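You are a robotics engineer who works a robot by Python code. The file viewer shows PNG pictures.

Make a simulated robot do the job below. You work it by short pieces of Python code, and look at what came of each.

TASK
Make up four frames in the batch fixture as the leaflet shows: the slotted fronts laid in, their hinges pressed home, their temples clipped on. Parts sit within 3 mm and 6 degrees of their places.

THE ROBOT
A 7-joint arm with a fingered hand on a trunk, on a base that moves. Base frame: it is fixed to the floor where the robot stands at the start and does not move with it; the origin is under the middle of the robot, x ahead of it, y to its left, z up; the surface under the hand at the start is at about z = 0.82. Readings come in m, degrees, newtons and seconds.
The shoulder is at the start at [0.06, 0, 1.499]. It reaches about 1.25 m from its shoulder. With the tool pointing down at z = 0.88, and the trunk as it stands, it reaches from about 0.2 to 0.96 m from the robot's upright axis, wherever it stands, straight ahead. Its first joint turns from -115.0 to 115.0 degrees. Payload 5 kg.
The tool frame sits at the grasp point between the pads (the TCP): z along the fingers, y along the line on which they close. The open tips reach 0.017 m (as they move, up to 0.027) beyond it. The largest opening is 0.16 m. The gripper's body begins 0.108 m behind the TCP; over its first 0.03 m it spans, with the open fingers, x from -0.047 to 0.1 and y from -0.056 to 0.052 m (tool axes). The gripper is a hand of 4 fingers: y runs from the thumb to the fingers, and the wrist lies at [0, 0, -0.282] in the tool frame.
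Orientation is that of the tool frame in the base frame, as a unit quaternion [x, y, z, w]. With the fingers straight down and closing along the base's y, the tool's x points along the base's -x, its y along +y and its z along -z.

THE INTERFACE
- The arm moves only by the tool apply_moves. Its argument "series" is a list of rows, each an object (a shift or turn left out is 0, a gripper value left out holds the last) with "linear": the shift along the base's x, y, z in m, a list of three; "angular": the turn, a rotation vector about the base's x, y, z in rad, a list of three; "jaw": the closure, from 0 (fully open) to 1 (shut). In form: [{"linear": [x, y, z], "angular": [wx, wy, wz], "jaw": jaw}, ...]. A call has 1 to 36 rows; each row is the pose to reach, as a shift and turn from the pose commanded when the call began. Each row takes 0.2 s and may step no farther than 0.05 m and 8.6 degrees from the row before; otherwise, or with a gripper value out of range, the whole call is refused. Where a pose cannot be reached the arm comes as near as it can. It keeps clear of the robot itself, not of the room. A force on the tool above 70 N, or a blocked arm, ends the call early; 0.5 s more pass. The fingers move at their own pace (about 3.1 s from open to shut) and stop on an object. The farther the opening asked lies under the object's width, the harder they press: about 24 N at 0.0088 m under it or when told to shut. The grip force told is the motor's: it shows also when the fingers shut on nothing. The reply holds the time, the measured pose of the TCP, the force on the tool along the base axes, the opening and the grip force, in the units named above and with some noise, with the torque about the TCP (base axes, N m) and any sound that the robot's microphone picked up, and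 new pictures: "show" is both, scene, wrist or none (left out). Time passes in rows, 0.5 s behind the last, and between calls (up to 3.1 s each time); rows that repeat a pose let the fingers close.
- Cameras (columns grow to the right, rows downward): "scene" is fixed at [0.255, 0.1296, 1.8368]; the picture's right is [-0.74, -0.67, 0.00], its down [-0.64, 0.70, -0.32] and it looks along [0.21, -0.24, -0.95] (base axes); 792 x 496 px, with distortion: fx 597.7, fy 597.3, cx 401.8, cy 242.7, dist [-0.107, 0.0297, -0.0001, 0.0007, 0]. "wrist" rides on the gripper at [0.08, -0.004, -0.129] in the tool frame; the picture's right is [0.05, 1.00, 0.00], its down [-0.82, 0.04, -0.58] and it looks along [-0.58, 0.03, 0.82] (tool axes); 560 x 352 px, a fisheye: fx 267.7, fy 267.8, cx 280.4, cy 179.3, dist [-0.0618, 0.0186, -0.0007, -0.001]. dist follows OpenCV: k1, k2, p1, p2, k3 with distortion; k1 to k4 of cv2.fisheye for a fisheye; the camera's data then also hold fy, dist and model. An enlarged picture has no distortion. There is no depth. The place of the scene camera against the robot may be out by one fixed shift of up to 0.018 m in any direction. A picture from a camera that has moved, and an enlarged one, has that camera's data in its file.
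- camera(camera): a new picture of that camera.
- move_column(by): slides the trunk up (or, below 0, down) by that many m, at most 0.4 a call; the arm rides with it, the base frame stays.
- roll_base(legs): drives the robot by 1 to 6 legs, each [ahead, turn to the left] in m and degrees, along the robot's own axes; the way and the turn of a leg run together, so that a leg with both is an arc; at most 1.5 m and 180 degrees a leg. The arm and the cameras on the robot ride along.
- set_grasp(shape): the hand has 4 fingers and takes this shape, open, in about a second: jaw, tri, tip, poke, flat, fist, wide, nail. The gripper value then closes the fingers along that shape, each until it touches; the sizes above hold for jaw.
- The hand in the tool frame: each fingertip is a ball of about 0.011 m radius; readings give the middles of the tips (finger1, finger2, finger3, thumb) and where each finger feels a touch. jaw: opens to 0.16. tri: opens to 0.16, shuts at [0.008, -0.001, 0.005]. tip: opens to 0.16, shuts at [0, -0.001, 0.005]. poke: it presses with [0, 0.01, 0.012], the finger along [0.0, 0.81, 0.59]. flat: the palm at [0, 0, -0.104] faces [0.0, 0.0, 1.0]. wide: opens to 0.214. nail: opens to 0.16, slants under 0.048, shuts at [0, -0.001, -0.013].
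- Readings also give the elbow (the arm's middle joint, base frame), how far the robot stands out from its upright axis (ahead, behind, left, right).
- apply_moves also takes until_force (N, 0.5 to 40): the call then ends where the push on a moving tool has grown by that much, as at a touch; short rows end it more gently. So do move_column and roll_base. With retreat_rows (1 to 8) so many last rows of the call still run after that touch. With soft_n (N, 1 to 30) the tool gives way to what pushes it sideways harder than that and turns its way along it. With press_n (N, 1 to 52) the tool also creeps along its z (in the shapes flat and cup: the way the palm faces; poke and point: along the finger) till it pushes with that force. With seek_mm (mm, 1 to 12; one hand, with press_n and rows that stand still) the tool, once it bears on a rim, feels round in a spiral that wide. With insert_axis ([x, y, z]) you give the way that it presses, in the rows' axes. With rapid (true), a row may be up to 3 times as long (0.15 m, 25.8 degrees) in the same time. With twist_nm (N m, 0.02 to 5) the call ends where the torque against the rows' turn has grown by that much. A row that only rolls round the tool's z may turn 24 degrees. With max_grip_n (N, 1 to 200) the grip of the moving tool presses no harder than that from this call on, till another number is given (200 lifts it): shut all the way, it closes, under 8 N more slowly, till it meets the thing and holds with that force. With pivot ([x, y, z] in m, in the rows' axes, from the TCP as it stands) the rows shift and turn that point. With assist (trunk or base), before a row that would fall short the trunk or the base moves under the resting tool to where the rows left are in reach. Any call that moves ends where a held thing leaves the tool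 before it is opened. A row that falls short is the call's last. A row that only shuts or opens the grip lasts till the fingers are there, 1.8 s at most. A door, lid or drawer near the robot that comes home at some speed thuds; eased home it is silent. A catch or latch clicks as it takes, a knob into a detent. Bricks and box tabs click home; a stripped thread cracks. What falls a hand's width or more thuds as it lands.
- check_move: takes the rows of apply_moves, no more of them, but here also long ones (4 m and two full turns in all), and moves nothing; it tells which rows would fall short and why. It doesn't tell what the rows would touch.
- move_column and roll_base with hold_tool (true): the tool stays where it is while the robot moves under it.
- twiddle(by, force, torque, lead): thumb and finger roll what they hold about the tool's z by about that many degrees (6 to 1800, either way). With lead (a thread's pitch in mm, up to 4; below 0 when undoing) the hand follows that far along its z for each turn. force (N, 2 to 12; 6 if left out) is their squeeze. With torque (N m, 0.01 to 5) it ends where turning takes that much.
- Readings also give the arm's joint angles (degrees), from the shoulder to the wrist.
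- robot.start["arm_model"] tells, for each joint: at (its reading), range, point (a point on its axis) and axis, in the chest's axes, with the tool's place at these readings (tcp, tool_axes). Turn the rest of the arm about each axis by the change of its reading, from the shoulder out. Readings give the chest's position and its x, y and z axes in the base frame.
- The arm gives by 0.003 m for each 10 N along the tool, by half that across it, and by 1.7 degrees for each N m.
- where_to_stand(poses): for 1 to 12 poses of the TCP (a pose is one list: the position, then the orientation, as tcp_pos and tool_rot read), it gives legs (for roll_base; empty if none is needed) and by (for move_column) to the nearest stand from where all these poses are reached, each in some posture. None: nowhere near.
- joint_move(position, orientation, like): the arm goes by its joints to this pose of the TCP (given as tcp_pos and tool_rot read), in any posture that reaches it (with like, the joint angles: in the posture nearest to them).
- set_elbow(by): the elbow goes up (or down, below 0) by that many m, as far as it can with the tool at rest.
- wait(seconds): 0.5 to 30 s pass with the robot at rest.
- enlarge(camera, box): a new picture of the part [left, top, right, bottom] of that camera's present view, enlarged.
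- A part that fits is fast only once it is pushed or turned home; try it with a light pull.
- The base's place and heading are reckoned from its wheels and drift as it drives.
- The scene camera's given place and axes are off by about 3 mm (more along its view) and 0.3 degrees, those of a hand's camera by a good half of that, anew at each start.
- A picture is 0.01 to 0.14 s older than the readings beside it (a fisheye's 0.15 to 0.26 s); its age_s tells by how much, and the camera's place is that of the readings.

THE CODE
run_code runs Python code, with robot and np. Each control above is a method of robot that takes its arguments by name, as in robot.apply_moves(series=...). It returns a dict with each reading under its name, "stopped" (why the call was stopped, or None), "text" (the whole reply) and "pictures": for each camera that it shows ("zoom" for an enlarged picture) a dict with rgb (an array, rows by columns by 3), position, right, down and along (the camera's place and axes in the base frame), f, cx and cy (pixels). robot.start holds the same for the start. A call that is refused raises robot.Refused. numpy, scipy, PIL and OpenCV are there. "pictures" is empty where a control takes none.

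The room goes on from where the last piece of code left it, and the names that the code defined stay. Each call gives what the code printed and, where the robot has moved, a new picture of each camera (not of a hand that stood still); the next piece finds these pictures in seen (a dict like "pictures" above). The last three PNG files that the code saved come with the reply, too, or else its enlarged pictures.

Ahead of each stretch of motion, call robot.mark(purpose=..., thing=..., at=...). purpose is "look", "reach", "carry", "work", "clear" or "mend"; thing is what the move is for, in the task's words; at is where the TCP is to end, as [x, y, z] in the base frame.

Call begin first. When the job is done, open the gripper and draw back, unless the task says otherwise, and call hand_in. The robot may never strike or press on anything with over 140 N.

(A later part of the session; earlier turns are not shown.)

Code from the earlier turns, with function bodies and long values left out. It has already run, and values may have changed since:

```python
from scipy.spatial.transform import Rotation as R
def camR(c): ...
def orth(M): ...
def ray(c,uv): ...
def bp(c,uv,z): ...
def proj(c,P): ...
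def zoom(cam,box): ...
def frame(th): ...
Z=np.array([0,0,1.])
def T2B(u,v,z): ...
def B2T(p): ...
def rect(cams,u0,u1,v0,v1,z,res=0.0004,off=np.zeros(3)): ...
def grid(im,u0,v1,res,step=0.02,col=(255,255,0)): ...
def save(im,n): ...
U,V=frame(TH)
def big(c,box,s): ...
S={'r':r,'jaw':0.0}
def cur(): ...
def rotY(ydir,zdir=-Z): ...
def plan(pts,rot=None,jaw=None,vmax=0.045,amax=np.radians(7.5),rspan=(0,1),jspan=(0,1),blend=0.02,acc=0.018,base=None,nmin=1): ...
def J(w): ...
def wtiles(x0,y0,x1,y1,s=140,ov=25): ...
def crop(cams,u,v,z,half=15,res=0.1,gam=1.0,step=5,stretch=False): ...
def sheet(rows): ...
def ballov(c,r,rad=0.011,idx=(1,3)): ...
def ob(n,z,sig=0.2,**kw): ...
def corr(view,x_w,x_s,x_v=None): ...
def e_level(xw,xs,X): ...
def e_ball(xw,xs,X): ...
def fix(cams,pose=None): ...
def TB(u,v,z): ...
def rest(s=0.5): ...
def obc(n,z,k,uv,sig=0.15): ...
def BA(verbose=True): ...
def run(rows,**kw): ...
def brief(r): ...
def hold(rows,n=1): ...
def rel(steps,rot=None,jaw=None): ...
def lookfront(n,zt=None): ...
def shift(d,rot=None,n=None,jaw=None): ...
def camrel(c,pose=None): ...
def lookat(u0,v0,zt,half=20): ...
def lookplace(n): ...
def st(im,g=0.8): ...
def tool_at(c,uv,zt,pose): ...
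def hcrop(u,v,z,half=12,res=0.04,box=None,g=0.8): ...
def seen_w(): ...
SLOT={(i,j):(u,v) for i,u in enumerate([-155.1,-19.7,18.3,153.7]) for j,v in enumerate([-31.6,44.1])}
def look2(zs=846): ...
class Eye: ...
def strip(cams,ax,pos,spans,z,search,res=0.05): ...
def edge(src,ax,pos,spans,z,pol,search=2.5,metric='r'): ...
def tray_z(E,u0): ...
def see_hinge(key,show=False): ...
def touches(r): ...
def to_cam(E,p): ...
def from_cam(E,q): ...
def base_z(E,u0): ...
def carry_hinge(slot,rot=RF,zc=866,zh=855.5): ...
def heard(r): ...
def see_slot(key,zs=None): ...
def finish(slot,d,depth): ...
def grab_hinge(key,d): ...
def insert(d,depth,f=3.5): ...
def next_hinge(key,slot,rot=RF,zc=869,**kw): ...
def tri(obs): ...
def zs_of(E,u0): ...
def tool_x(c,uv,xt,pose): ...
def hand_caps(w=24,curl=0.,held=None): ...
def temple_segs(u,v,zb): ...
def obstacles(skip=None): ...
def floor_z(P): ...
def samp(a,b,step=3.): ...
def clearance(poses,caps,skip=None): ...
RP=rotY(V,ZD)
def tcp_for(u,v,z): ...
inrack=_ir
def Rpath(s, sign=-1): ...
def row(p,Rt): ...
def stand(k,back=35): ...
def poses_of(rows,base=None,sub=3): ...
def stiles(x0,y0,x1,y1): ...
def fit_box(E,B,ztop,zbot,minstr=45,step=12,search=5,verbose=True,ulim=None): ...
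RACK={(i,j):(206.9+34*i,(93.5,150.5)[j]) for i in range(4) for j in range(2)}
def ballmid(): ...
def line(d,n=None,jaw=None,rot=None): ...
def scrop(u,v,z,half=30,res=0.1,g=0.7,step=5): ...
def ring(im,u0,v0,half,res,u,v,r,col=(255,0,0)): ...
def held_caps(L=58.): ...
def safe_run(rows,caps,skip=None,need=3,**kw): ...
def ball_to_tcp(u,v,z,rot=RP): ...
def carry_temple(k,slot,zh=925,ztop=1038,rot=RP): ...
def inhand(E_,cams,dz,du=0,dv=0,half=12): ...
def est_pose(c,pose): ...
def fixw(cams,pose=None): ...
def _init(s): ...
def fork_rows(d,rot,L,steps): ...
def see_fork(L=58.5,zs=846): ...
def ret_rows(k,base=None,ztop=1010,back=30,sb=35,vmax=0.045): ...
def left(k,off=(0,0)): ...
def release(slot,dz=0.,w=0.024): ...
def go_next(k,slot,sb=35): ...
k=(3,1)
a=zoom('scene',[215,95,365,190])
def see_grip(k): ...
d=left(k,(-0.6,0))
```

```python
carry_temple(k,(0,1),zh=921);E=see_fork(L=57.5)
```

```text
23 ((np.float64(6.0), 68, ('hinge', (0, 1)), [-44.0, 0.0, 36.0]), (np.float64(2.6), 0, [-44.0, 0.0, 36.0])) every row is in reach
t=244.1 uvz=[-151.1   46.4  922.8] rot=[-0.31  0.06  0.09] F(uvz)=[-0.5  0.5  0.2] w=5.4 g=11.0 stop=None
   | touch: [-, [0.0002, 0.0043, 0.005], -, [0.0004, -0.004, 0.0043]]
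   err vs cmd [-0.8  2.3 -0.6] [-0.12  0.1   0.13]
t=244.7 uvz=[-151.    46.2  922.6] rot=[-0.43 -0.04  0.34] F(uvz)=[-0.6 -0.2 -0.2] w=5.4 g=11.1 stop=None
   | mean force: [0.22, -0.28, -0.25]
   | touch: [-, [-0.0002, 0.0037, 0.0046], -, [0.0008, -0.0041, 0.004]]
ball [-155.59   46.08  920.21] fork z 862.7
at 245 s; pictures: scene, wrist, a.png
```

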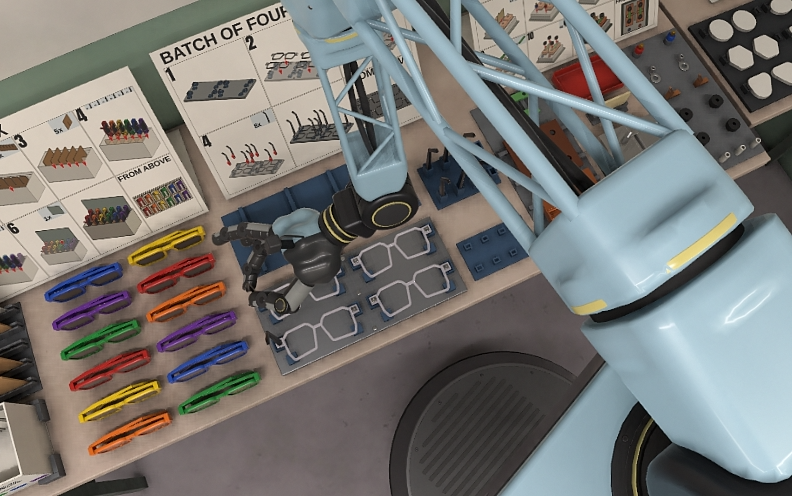

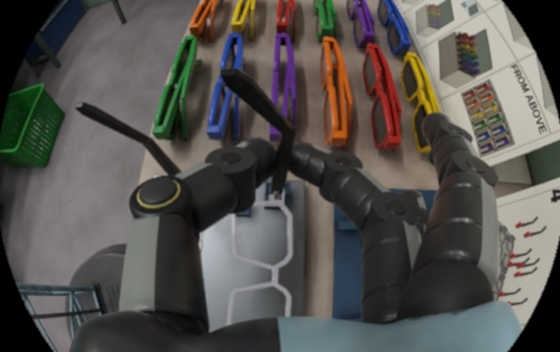

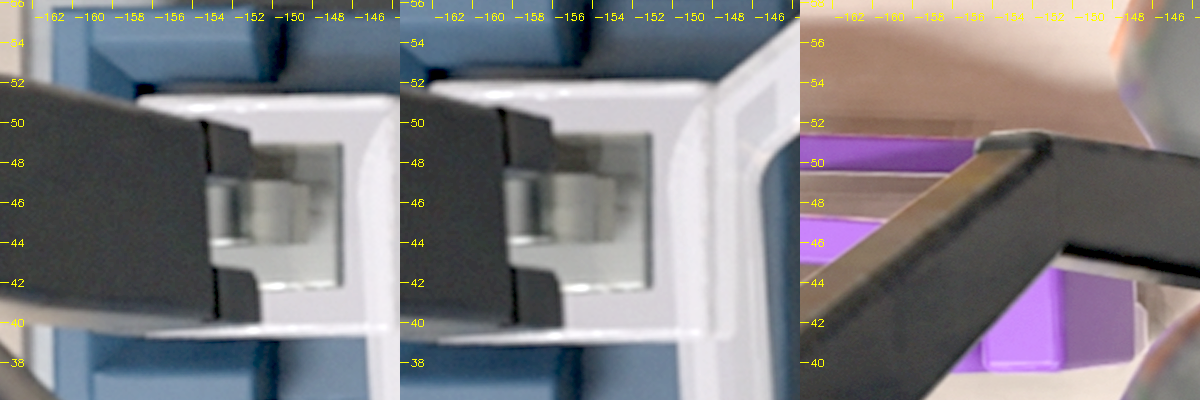

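```python
def align(d,rot,L=57.5):
    rows=fork_rows(d,rot,L,[(0.4,0.25),(0.85,0.65),(1,1)])
    robot.mark(purpose='carry',thing='temple',at=(cur()[0]+np.array(rows[-1]['linear'])).tolist())
    run(rows);rest(0.5);return see_fork(L=L)
E=align((-2.4,0.7,-5),(1.7,0,-2.5))
```

```text
t=245.8 uvz=[-152.6   42.9  917.7] rot=[ 1.47 -0.16 -2.13] F(uvz)=[ 0.2 -0.   0.1] w=5.4 g=11.3 stop=None
   | touch: [-, [-0.0004, 0.0041, 0.0043], -, [-0.0003, -0.0041, 0.0046]]
   err vs cmd [ 0.1  0.2 -0.6] [-0.04 -0.14  0.41]
t=246.3 uvz=[-152.5   43.   917.7] rot=[ 1.47 -0.16 -2.13] F(uvz)=[ 0.2  0.5 -0.1] w=5.4 g=11.0 stop=None
   | mean force: [-0.23, 0.0, 0.25]
   | touch: [-, [0.0002, 0.0044, 0.0051], -, [0.0003, -0.004, 0.0042]]
ball [-157.29   43.95  915.07] fork z 857.6
at 246 s; pictures: scene, wrist, a.png
```

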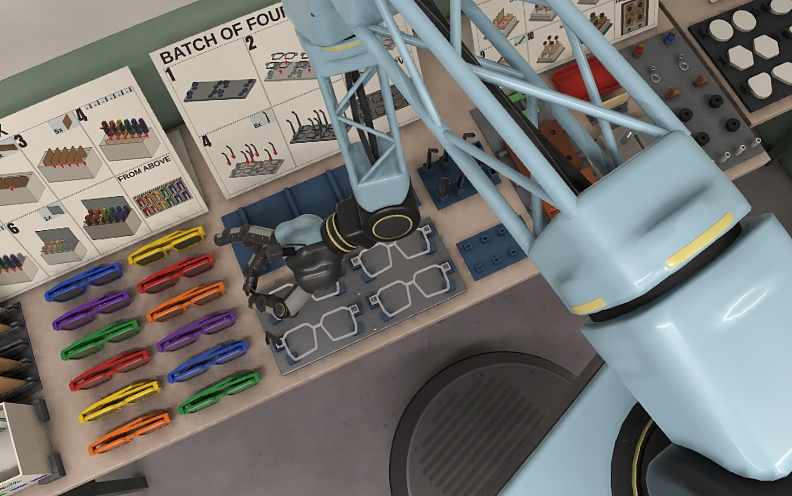

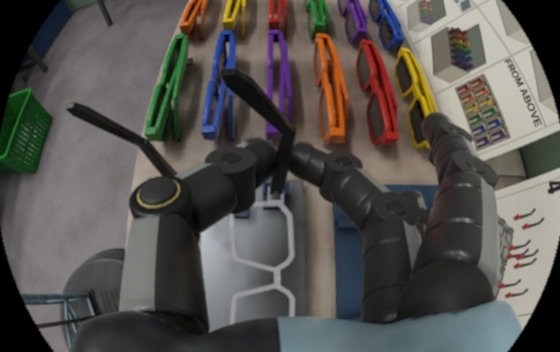

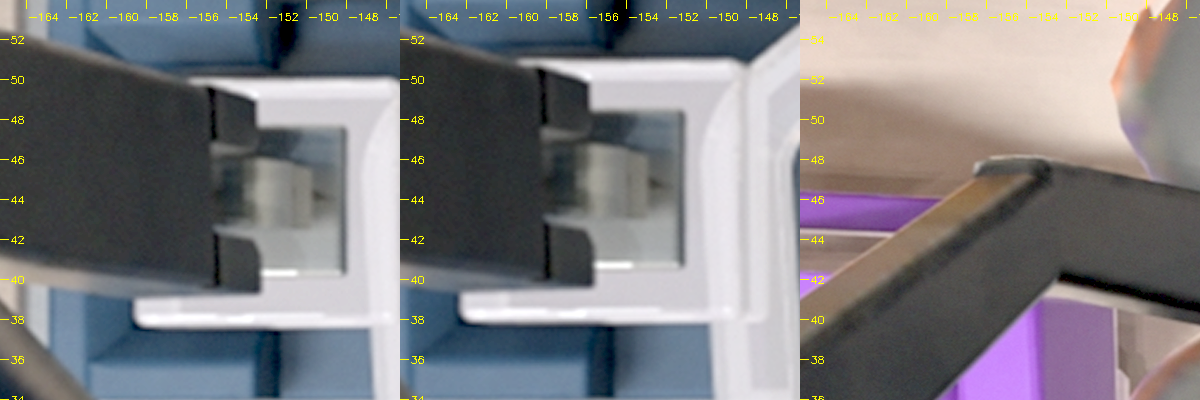

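```python
def press(du,dv,depth=15,f=11,L=57.5):
    c=B2T(cur()[0])*1000
    robot.mark(purpose='work',thing='temple',at=TB(c[0]+du,c[1]+dv,c[2]-depth+3).tolist())
    zs=[1.0,3.5,6.5,9]+list(np.linspace(10.5,depth,max(2,int(round((depth-10.5)/1.3))+1)))
    r=run(rel([(du,dv,-z) for z in zs]),until_force=f);print(heard(r));return r
r=press(-1.1,0.35);E=see_fork(L=57.5)
```

```text
t=248.2 uvz=[-153.    44.2  906.2] rot=[ 1.49 -0.05 -2.24] F(uvz)=[-0.7  0.4  9.9] w=4.5 g=11.2 stop=None
   | touch: [-, [0.0011, 0.0044, 0.0051], -, [-0.0008, -0.0033, 0.0053]]
   | heard: snap
   err vs cmd [0.8 1.1 2.9] [-0.03 -0.02  0.3 ]
['heard: snap']
ball [-157.57   44.27  903.82] fork z 846.3
at 248 s; pictures: scene, wrist, a.png
```

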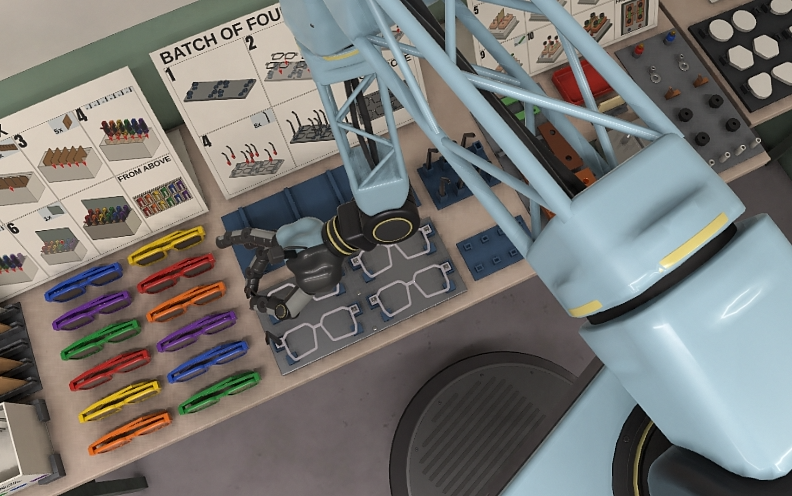

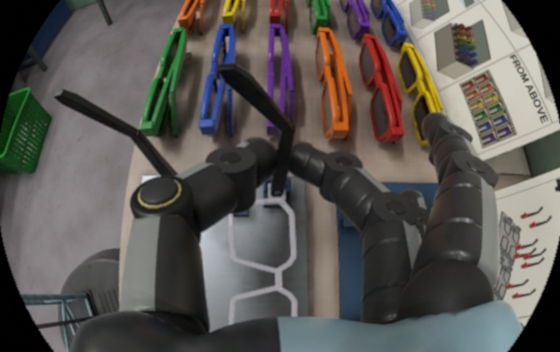

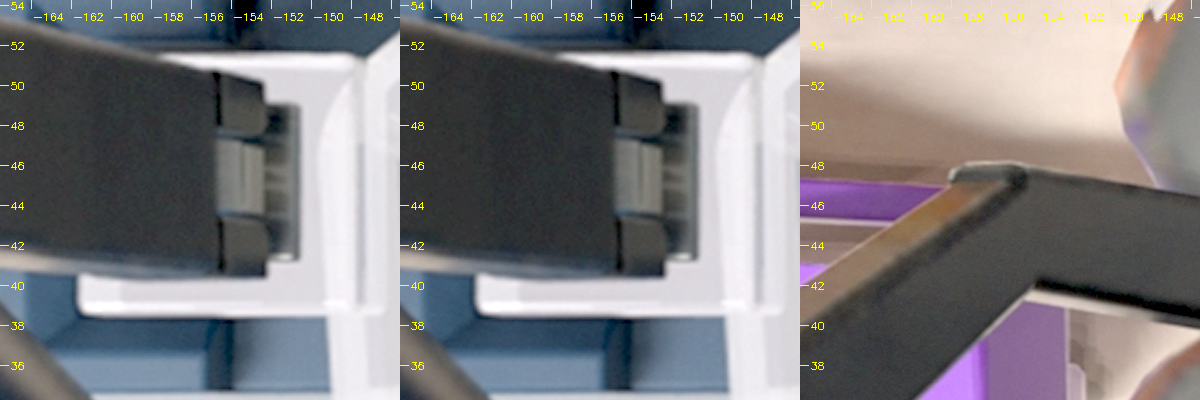

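```python
r=release((0,1),2.8);print(heard(r))
k=(2,0);go_next(k,(0,1));d=left(k)
E=S['E'];save(np.hstack([E.crop(RACK[k][0],RACK[k][1],851.5,half=14,res=0.07,g=0.6),E.crop(RACK[k][0],RACK[k][1],917.5,half=14,res=0.07,g=0.6)]),'a')
```

```text
t=250.2 uvz=[-153.    45.1  906.7] rot=[ 1.47 -0.16 -2.13] F(uvz)=[-1.3  0.3 -0.1] w=23.8 g=0.1 stop=None
   err vs cmd [0.8 1.9 0.6] [-0.04 -0.14  0.41]
[]
own (np.float64(5.3), 0, ('slot', (0, 1)), [0.0, -25.0, 4.0])
20 ((np.float64(16.0), 50, ('rack', (2, 0)), [0.0, -25.0, 4.0]), (np.float64(38.4), 59, [-30.0, 99.0, -42.0])) every row is in reach
t=254.7 uvz=[307.1  92.  903.1] rot=[ 0.07 -0.01 -0.28] F(uvz)=[-0.2  0.4  0.1] w=24.1 g=0.0 stop=None
   err vs cmd [ 0.7 -0.6 -1. ] [ 0.03 -0.13  0.13]
t=255.2 uvz=[306.9  92.2 903.2] rot=[-0.03 -0.07 -0.13] F(uvz)=[-0.1 -0.3 -0.7] w=24.1 g=0.1 stop=None
   | mean force: [0.16, -0.3, 0.33]
fit [-1.11  2.21  0.82  3.65] inliers v0,v1,u0,u1 [10, 1, 4, 7] of 23 rms 0.04
left [-27.61   2.91 -17.87]
at 255 s; pictures: scene, wrist, a.png
```

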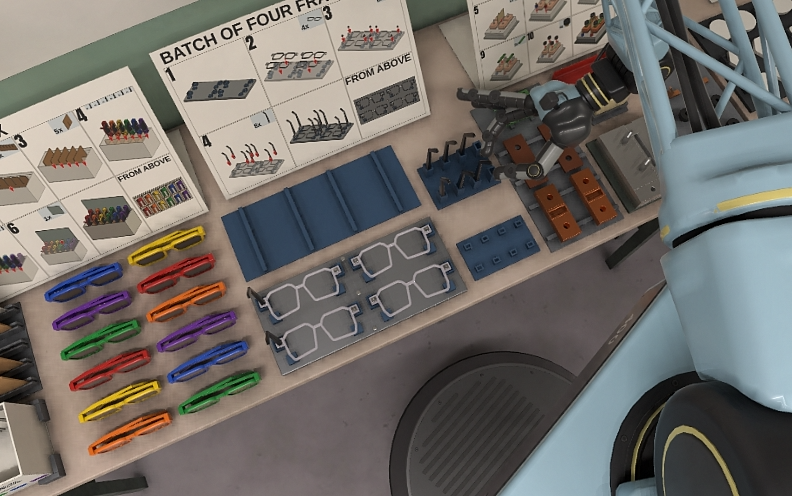

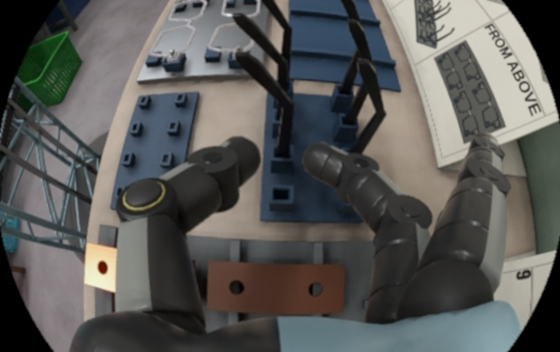

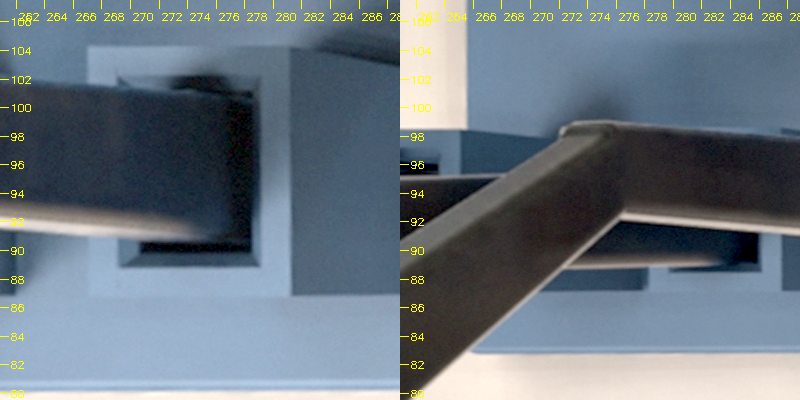

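```python
def approach(k,d,off):
    d=d+np.array([off[0],off[1],0]);robot.mark(purpose='reach',thing='temple',at=(cur()[0]+(U*d[0]+V*d[1]+Z*d[2])/1000).tolist())
    run(line(d));rest(0.5);d=left(k,off);see_grip(k);return d
d=approach(k,d,(0,-0.7))
```

```text
t=256.5 uvz=[280.   94.3 884.9] rot=[ 0.01  0.09 -0.18] F(uvz)=[ 0.8  0.7 -0.2] w=24.1 g=0.1 stop=None
   err vs cmd [ 1.2 -0.5 -1.3] [-0.02 -0.03  0.23]
t=257.0 uvz=[280.2  94.6 885.2] rot=[-0.   -0.21 -0.14] F(uvz)=[-0.9 -0.9  0.2] w=24.1 g=0.2 stop=None
   | mean force: [-0.16, -0.12, 0.14]
fit [0.35 1.5  0.34 2.8 ] inliers v0,v1,u0,u1 [7, 1, 4, 7] of 23 rms 0.08
left [-0.26 -0.9   0.12]
ball [275.51  95.2  882.22]
at 257 s; pictures: scene, wrist, a.png
```

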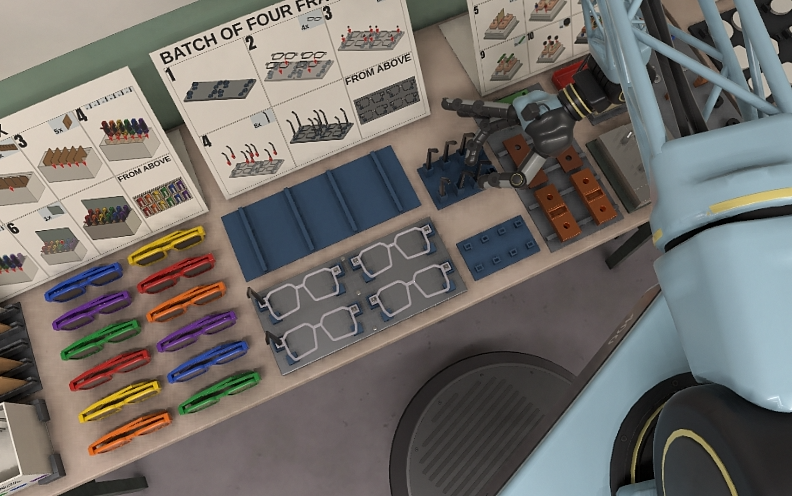

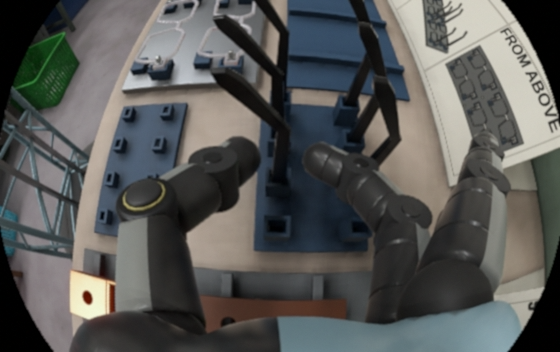

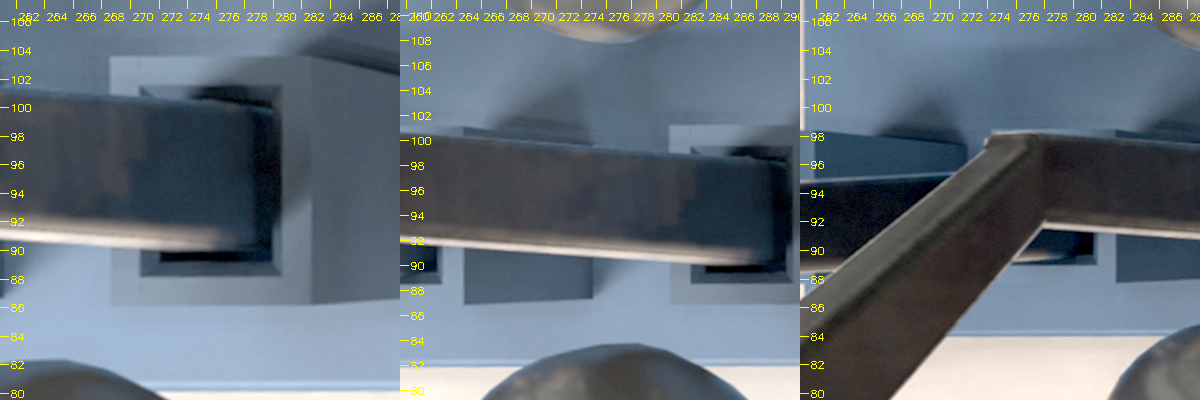

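```python
def close(k,d):
    r=run(rel([d],jaw=J(0.02))+rel([d]*3,jaw=1.0),max_grip_n=7.5)
    S['E']=Eye();see_grip(k);return r
RP2=R.from_rotvec(np.radians(U*1.5-Z*2.1))*RP
def carry_temple(k,slot,zh=921,ztop=1038,rot=RP2,off=(-2.3,-1.0)):
    u,v=SLOT[slot];u+=off[0];v+=off[1];b=ballmid();inrack.discard(k)
    robot.mark(purpose='carry',thing='temple',at=ball_to_tcp(u,v,905,rot).tolist())
    if k[1]==0: pts=[ball_to_tcp(b[0],b[1],b[2]+37),ball_to_tcp(b[0]+18,b[1]-10,b[2]+62),ball_to_tcp(b[0]+18,b[1]-10,ztop+6)];bl=[0.008,0.014,0.022,0.05]
    else: pts=[ball_to_tcp(b[0],b[1],ztop+6)];bl=[0.022,0.05]
    pts+=[ball_to_tcp(u+6,v,ztop+6,rot),ball_to_tcp(u,v,zh,rot)]
    rows=plan(pts,rot,blend=bl,acc=0.006,rspan=(0.35,0.8))
    safe_run(rows,hand_caps(6,1.,held_caps()),skip=k,max_grip_n=11);return rest(0.6)
r=close(k,(0,-1.0,0))
```

```text
t=259.6 uvz=[280.9  95.  887.5] rot=[-0.   -0.21 -0.14] F(uvz)=[-0.3 -0.   0.6] w=4.1 g=7.3 stop=None
   | mean force: [-0.2, 0.14, -0.32]
   | touch: [-, [0.0005, 0.0038, 0.0063], -, [-0.0006, -0.0043, 0.0047]]
   err vs cmd [2.1 1.2 1.3] [-0.04 -0.33  0.27]
ball [276.46  95.09 884.96]
at 260 s; pictures: scene, wrist, a.png
```

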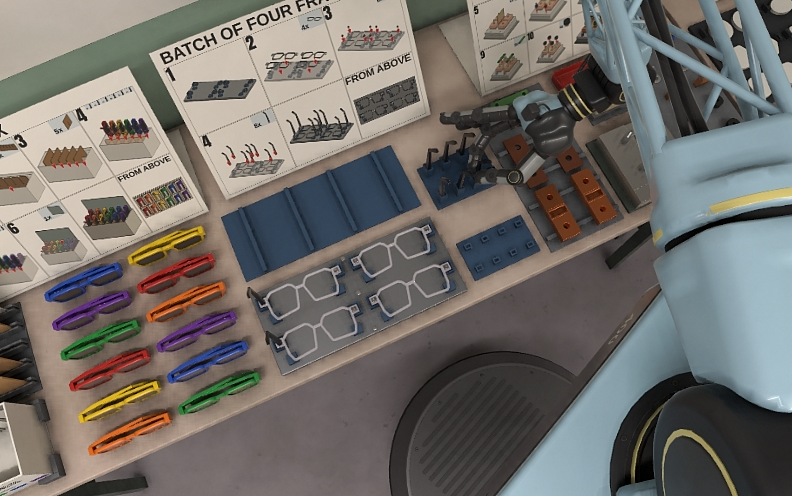

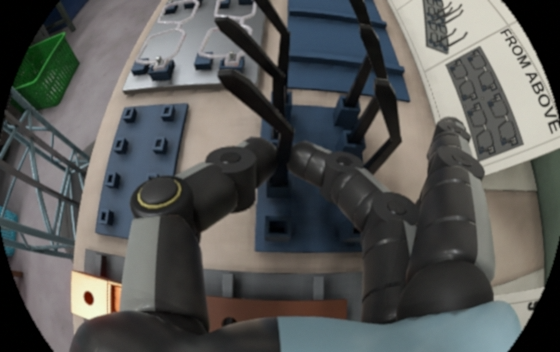

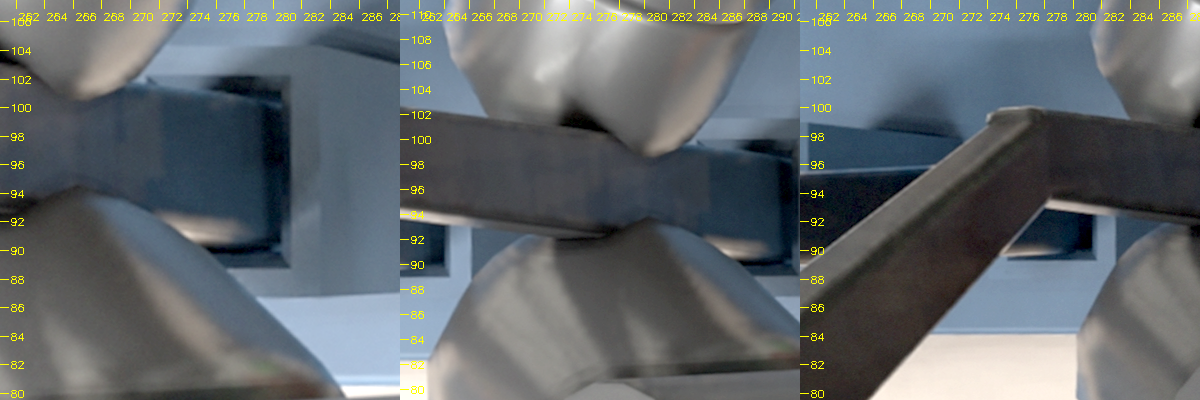

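```python
carry_temple(k,(1,0));E=see_fork(L=57.5)
```

```text
20 ((np.float64(6.2), 59, ('hinge', (1, 0)), [-44.0, 0.0, 36.0]), (np.float64(3.7), 0, [-44.0, 0.0, 36.0])) every row is in reach
t=264.0 uvz=[-20.1 -33.7 922.7] rot=[ 1.42  0.49 -2.17] F(uvz)=[0.1 1.  0.1] w=4.2 g=11.2 stop=None
   | touch: [-, [-0.0001, 0.0037, 0.0051], -, [-0.0006, -0.0036, 0.0051]]
   err vs cmd [-0.5  0.7  0.2] [-0.12  0.15  0.2 ]
t=264.6 uvz=[-19.9 -33.7 923.1] rot=[ 1.4   0.38 -2.05] F(uvz)=[ 0.3 -0.2  0.7] w=4.2 g=11.3 stop=None
   | mean force: [-0.33, 0.03, 0.14]
   | touch: [-, [0.0, 0.0049, 0.0053], -, [-0.0001, -0.004, 0.0045]]
ball [-24.77 -33.02 919.99] fork z 862.5
at 265 s; pictures: scene, wrist, a.png
```

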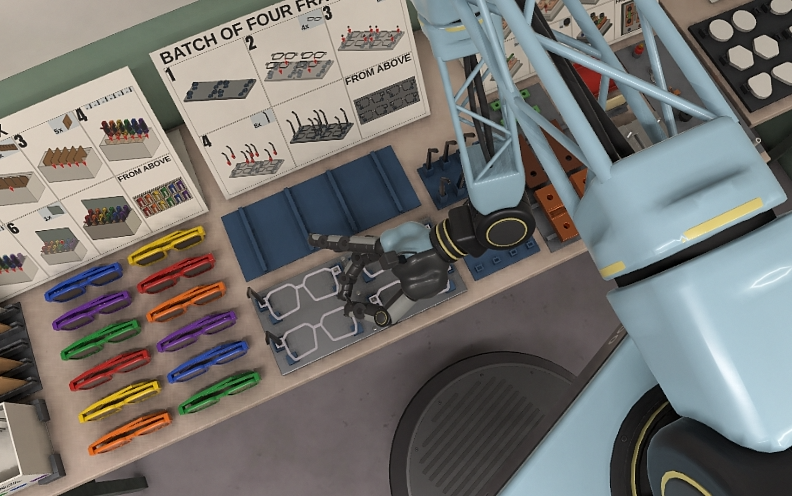

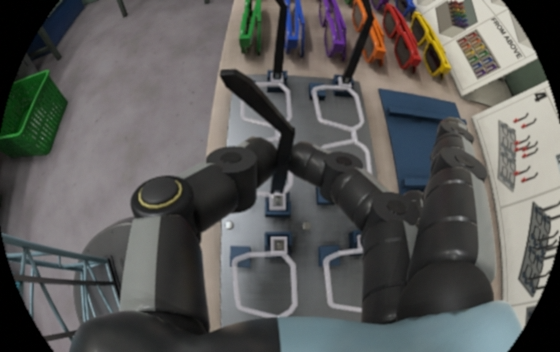

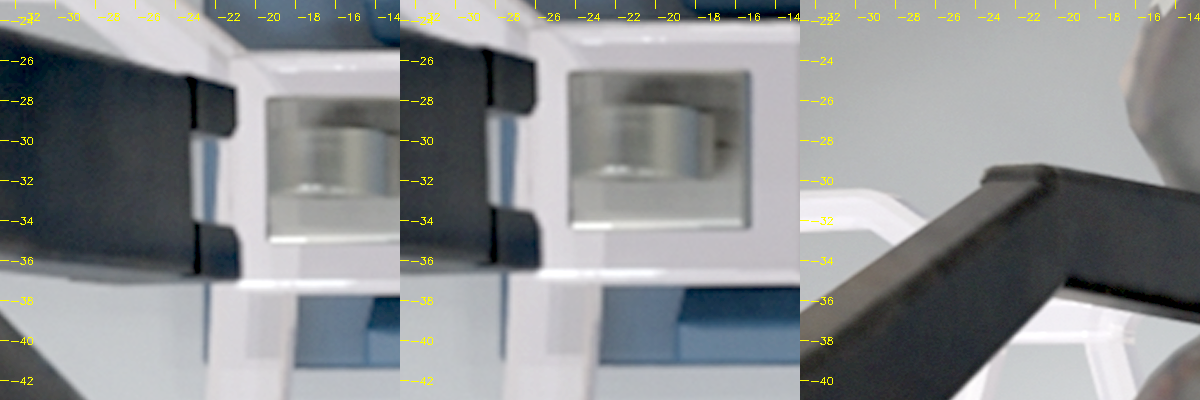

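```python
E=align((3.2,1.6,-5),(0,0,-0.7))
```

```text
t=265.6 uvz=[-15.5 -33.1 916.2] rot=[ 1.31  0.43 -2.58] F(uvz)=[ 0.8 -0.8  0.4] w=4.2 g=11.2 stop=None
   | touch: [-, [0.0001, 0.0042, 0.0048], -, [0.0003, -0.0035, 0.005]]
   err vs cmd [ 0.9 -0.3 -1.3] [-0.23  0.11  0.49]
t=266.1 uvz=[-15.7 -33.2 916.1] rot=[ 1.31  0.43 -2.58] F(uvz)=[0.6 1.4 0.6] w=4.2 g=10.9 stop=None
   | mean force: [-0.17, 0.0, -0.1]
   | touch: [-, [0.0002, 0.0042, 0.0053], -, [-0.0005, -0.0046, 0.0055]]
ball [-20.02 -32.68 914.08] fork z 856.6
at 266 s; pictures: scene, wrist, a.png
```

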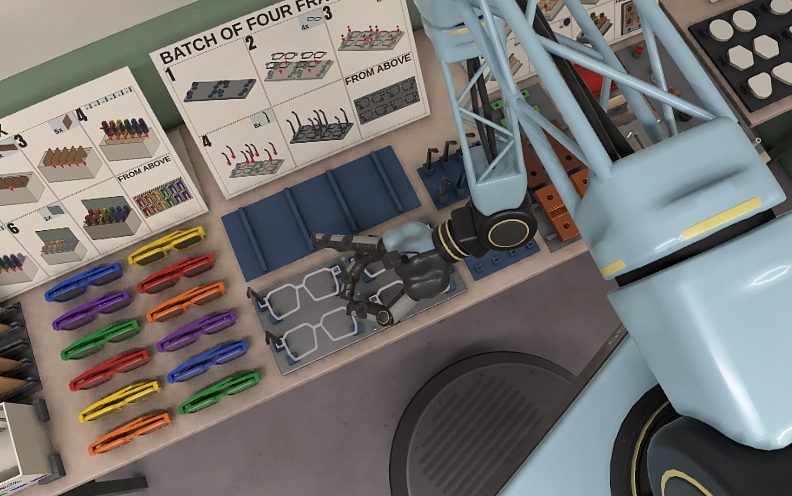

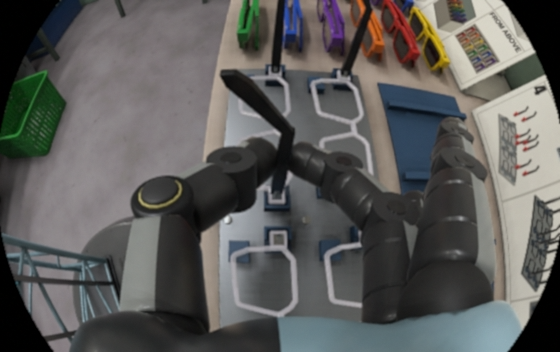

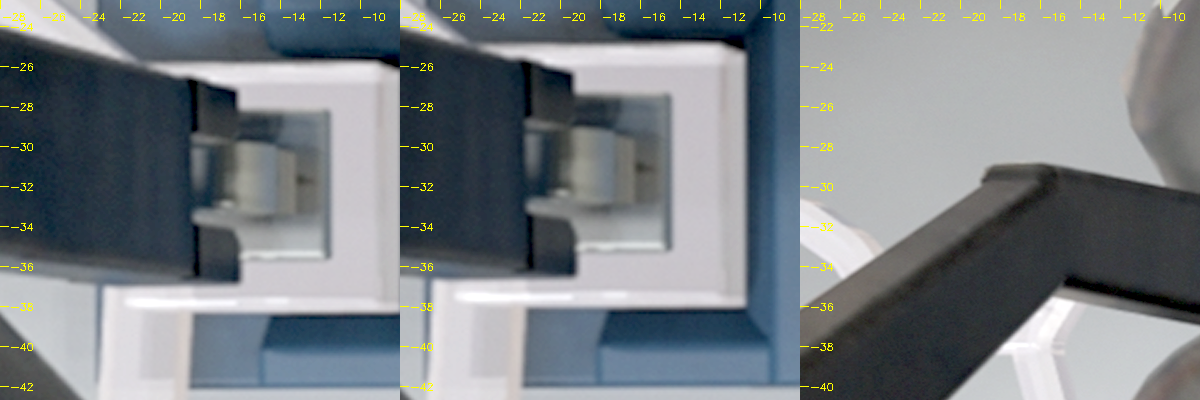

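```python
r=press(-0.8,0.6,depth=14);E=see_fork(L=57.5)
```

```text
t=268.4 uvz=[-15.4 -32.8 908.1] rot=[ 1.41  0.49 -2.52] F(uvz)=[ 0.1 -0.4  5. ] w=4.8 g=10.6 stop=stopped in row 8: the force on the tool changed by as much as was asked; the commanded pose now lies on the row's line, as far along as the tool got
   | touch: [-, [-0.0001, 0.0046, 0.0043], -, [0.0001, -0.0043, 0.0048]]
   | heard: snap
   | stopped in row 8: the force on the tool changed by as much as was asked; the commanded pose now lies on the row's line, as far along as the tool got
['heard: snap']
ball [-20.49 -31.84 905.21] fork z 847.7
at 268 s; pictures: scene, wrist, a.png
```

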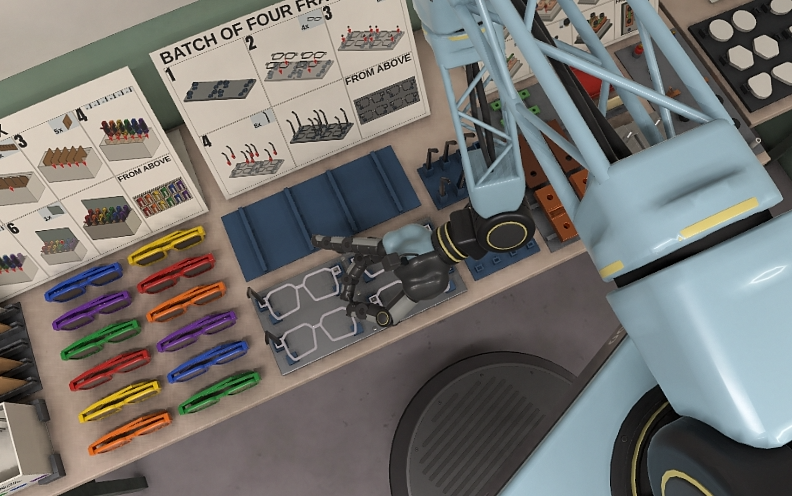

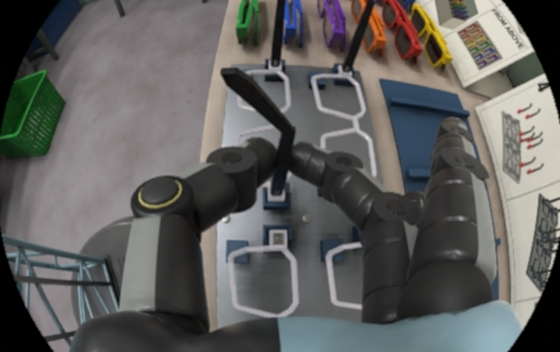

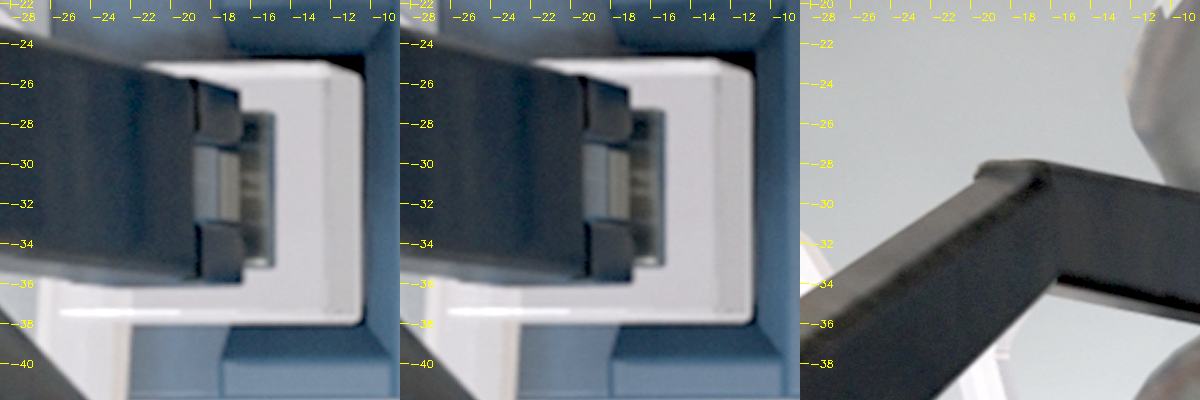

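```python
def onward(slot,k,dz,off=(0,0)):
    r=release(slot,dz);print(heard(r))
    go_next(k,slot);d=left(k,off)
    E=S['E'];save(np.hstack([E.crop(RACK[k][0],RACK[k][1],851.5,half=14,res=0.07,g=0.6),E.crop(RACK[k][0],RACK[k][1],917.5,half=14,res=0.07,g=0.6)]),'a');return d
k=(2,1);d=onward((1,0),k,1.2)
```

```text
t=270.5 uvz=[-15.2 -32.7 908.3] rot=[ 1.4   0.38 -2.62] F(uvz)=[ 0.3 -0.2  0.7] w=24.2 g=0.0 stop=None
   err vs cmd [ 0.2  0.1 -1. ] [-0.02 -0.11 -0.1 ]
[]
own (np.float64(5.8), 0, ('slot', (1, 0)), [0.0, 23.0, 5.0])
18 ((np.float64(16.0), 44, ('rack', (2, 1)), [0.0, -25.0, 4.0]), (np.float64(46.2), 0, [-30.0, 108.0, -33.0])) every row is in reach
t=274.5 uvz=[306.1 151.2 905.2] rot=[ 0.08  0.29 -0.33] F(uvz)=[-0.2 -0.1 -0.1] w=24.0 g=0.0 stop=None
   err vs cmd [-0.9 -0.3 -0.5] [ 0.07  0.18 -0.43]
t=275.0 uvz=[306.5 150.6 905.1] rot=[ 0.17  0.23 -0.37] F(uvz)=[-0.2  0.3  0.1] w=24.0 g=0.0 stop=None
   | mean force: [-0.23, -0.24, 0.01]
fit [-0.77  1.22  1.27  0.8 ] inliers v0,v1,u0,u1 [2, 10, 3, 6] of 22 rms 0.05
left [-27.69   0.3  -19.1 ]
at 275 s; pictures: scene, wrist, a.png
```

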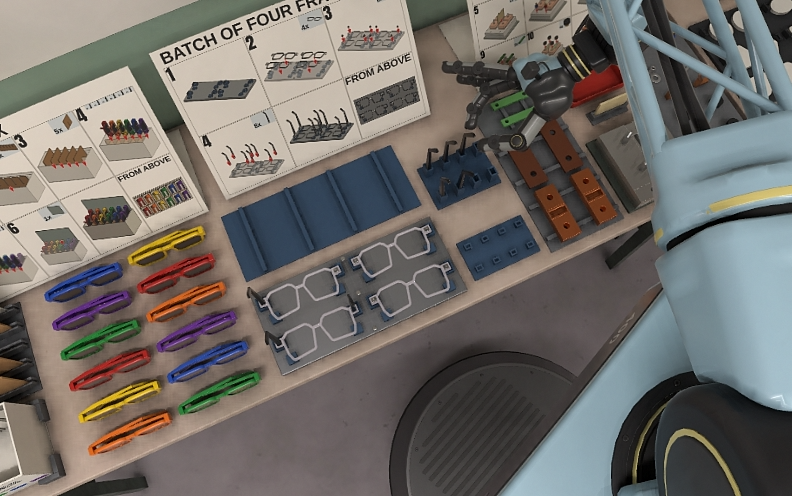

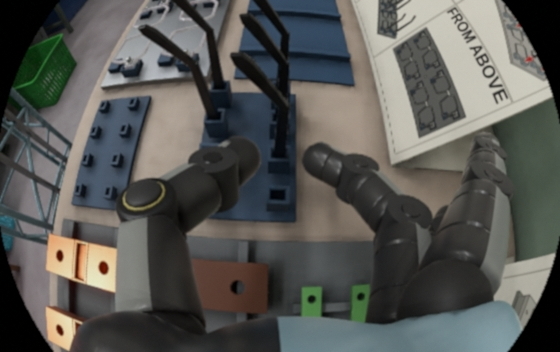

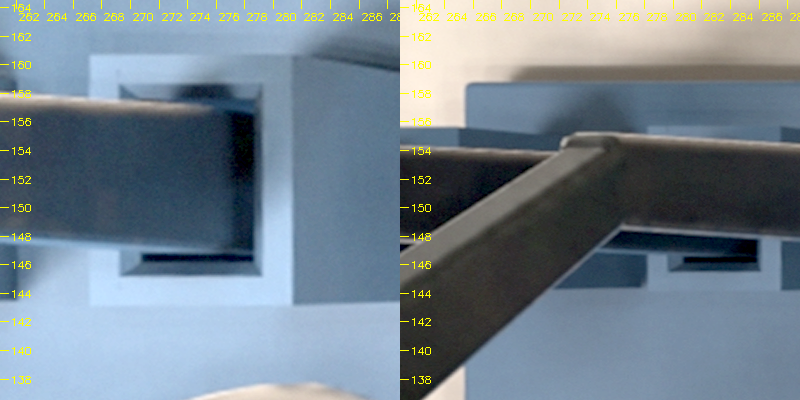

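```python
d=approach(k,d,(0,-0.9))
```

```text
t=276.3 uvz=[278.  153.3 886.5] rot=[ 0.17  0.23 -0.37] F(uvz)=[-0.1  0.3 -0.3] w=24.0 g=0.0 stop=None
   err vs cmd [-1.4  2.5 -0.1] [ 0.15  0.12 -0.47]
t=276.8 uvz=[278.1 153.3 886.4] rot=[ 0.17  0.23 -0.37] F(uvz)=[0.2 0.1 1. ] w=24.0 g=0.0 stop=None
   | mean force: [0.04, -0.22, -0.08]
fit [0.16 1.52 1.99 2.07] inliers v0,v1,u0,u1 [1, 10, 1, 6] of 23 rms 0.06
left [ 1.19 -2.06  0.49]
ball [273.87 153.18 883.5 ]
at 277 s; pictures: scene, wrist, a.png
```

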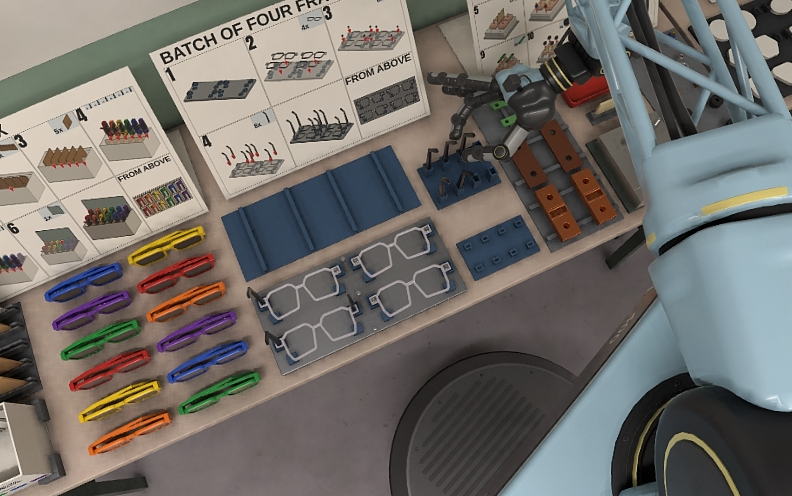

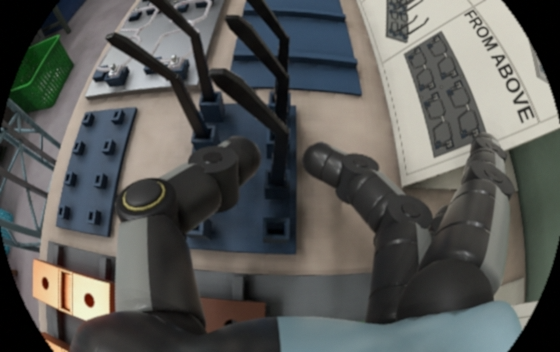

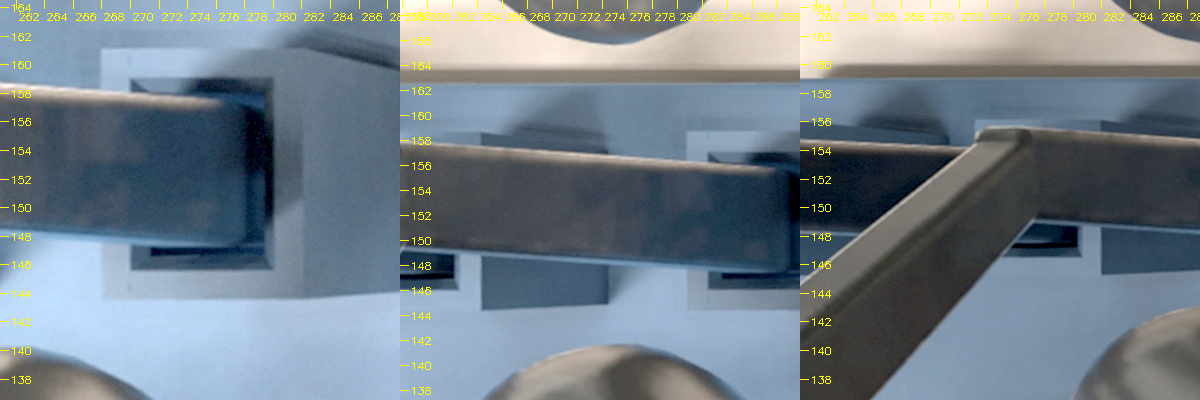

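```python
r=close(k,(0.6,-1.6,0))
```

```text
t=279.3 uvz=[278.9 150.  885.4] rot=[ 0.15  0.12 -0.26] F(uvz)=[-0.3  0.5 -0.1] w=6.6 g=7.6 stop=None
   | mean force: [-0.03, 0.25, 0.04]
   | touch: [-, [-0.0006, 0.0041, 0.0068], -, [0.0003, -0.0055, 0.0043]]
   err vs cmd [-1.1  0.8 -1.2] [ 0.14  0.01 -0.36]
ball [273.92 150.38 883.13]
at 279 s; pictures: scene, wrist, a.png
```

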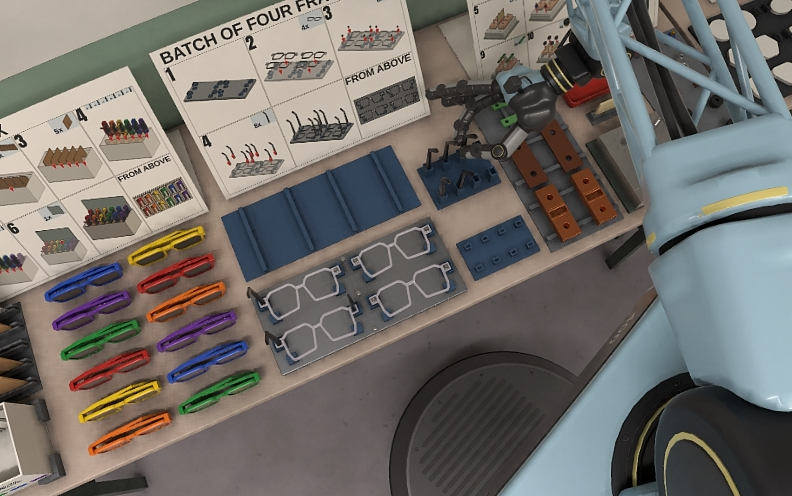

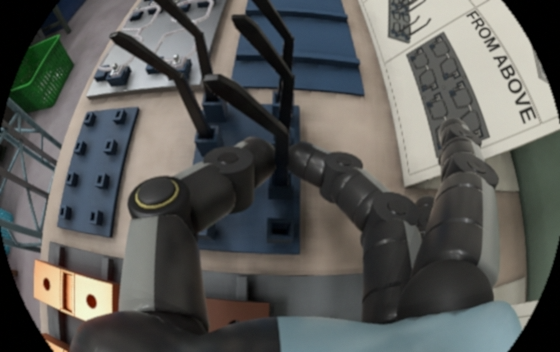

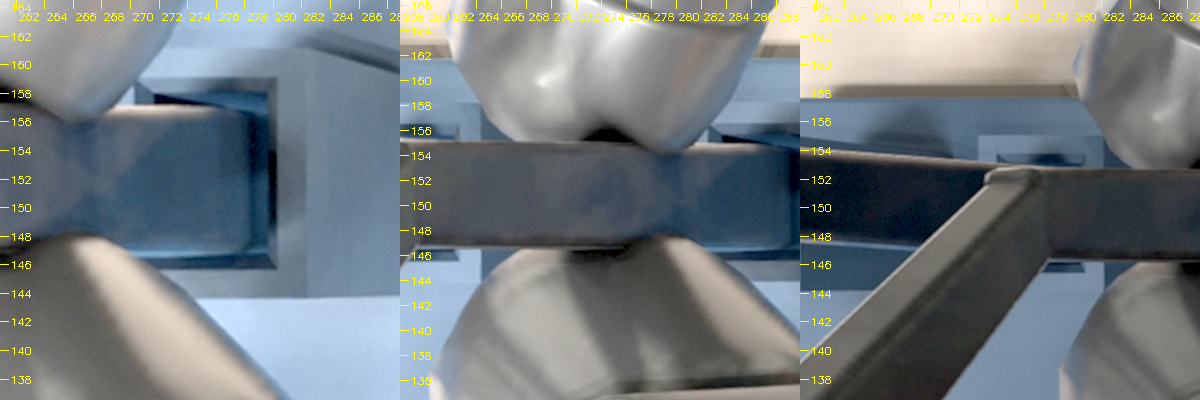

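```python
RP3=R.from_rotvec(np.radians(U*-0.5-Z*2.1))*RP
carry_temple(k,(1,1),rot=RP3,off=(-1,-1));E=see_fork(L=57.5)
```

```text
20 ((np.float64(6.1), 59, ('hinge', (1, 1)), [-44.0, 0.0, 36.0]), (np.float64(1.5), 0, [-44.0, 0.0, 36.0])) every row is in reach
t=283.7 uvz=[-15.8  44.  923.5] rot=[-0.71 -0.12 -1.64] F(uvz)=[-0.  -0.2 -0.6] w=5.5 g=11.2 stop=None
   | touch: [-, [0.0, 0.0034, 0.0051], -, [0.0008, -0.0052, 0.0037]]
   err vs cmd [-0.7  2.2 -1.5] [-0.07 -0.12  0.11]
t=284.3 uvz=[-15.7  44.  923.8] rot=[-0.58 -0.21 -1.81] F(uvz)=[0.2 0.5 0.1] w=5.5 g=10.8 stop=None
   | mean force: [-0.3, -0.1, -0.43]
   | touch: [-, [0.0, 0.004, 0.0055], -, [0.0, -0.0051, 0.004]]
ball [-20.56  44.5  920.68] fork z 863.2
at 284 s; pictures: scene, wrist, a.png
```

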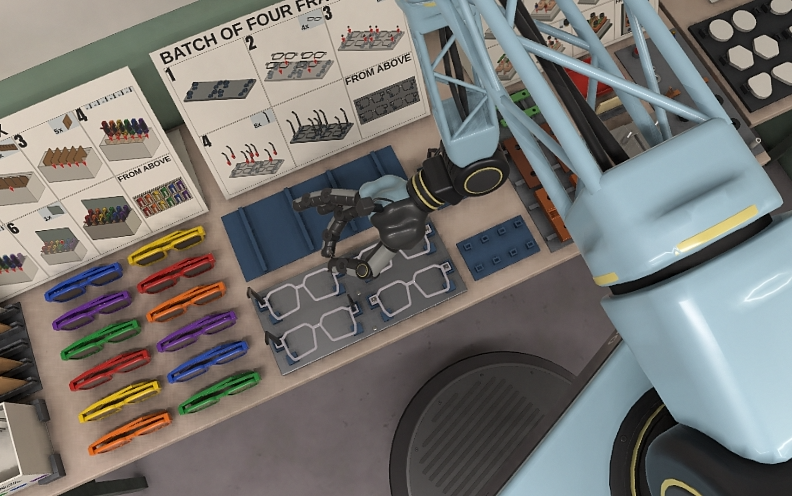

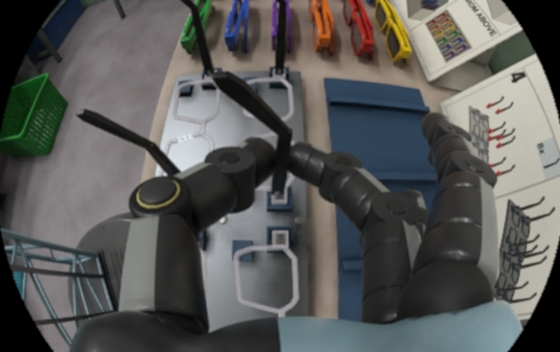

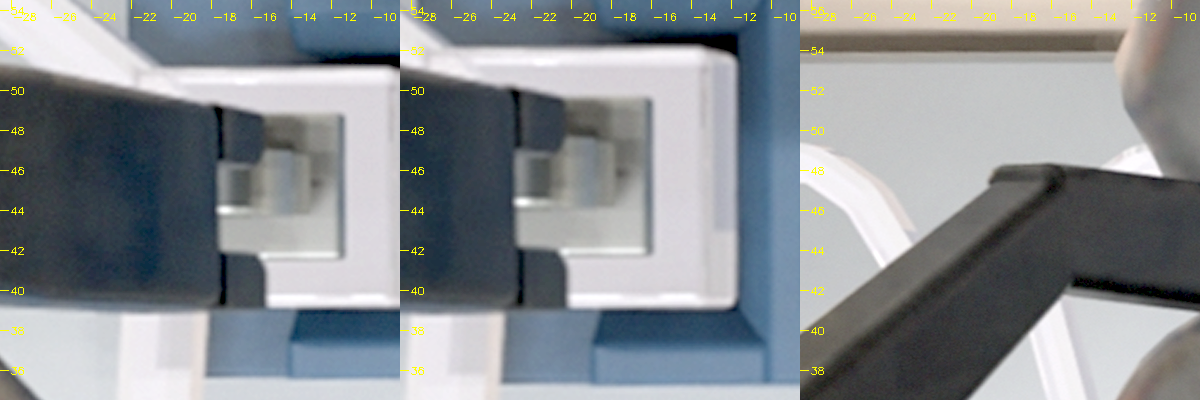

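```python
E=align((-2.9,1.65,-5.3),(0.3,0,-0.6))
```

```text
t=285.2 uvz=[-19.4  43.5 920.4] rot=[-0.1  -0.48 -2.95] F(uvz)=[0.8 0.1 0. ] w=5.5 g=11.1 stop=None
   | touch: [-, [-0.0006, 0.0044, 0.0043], -, [-0.0007, -0.0056, 0.0043]]
   err vs cmd [-1.4  0.4  0.7] [ 0.23 -0.49 -0.61]
t=285.7 uvz=[-19.3  43.8 920.4] rot=[-0.19 -0.42 -2.91] F(uvz)=[-0.5  0.7 -0.3] w=5.5 g=11.3 stop=None
   | mean force: [0.16, 0.06, 0.05]
   | touch: [-, [0.0002, 0.0046, 0.0052], -, [-0.0003, -0.0049, 0.0037]]
ball [-23.08  44.23 916.5 ] fork z 859.0
at 286 s; pictures: scene, wrist, a.png
```

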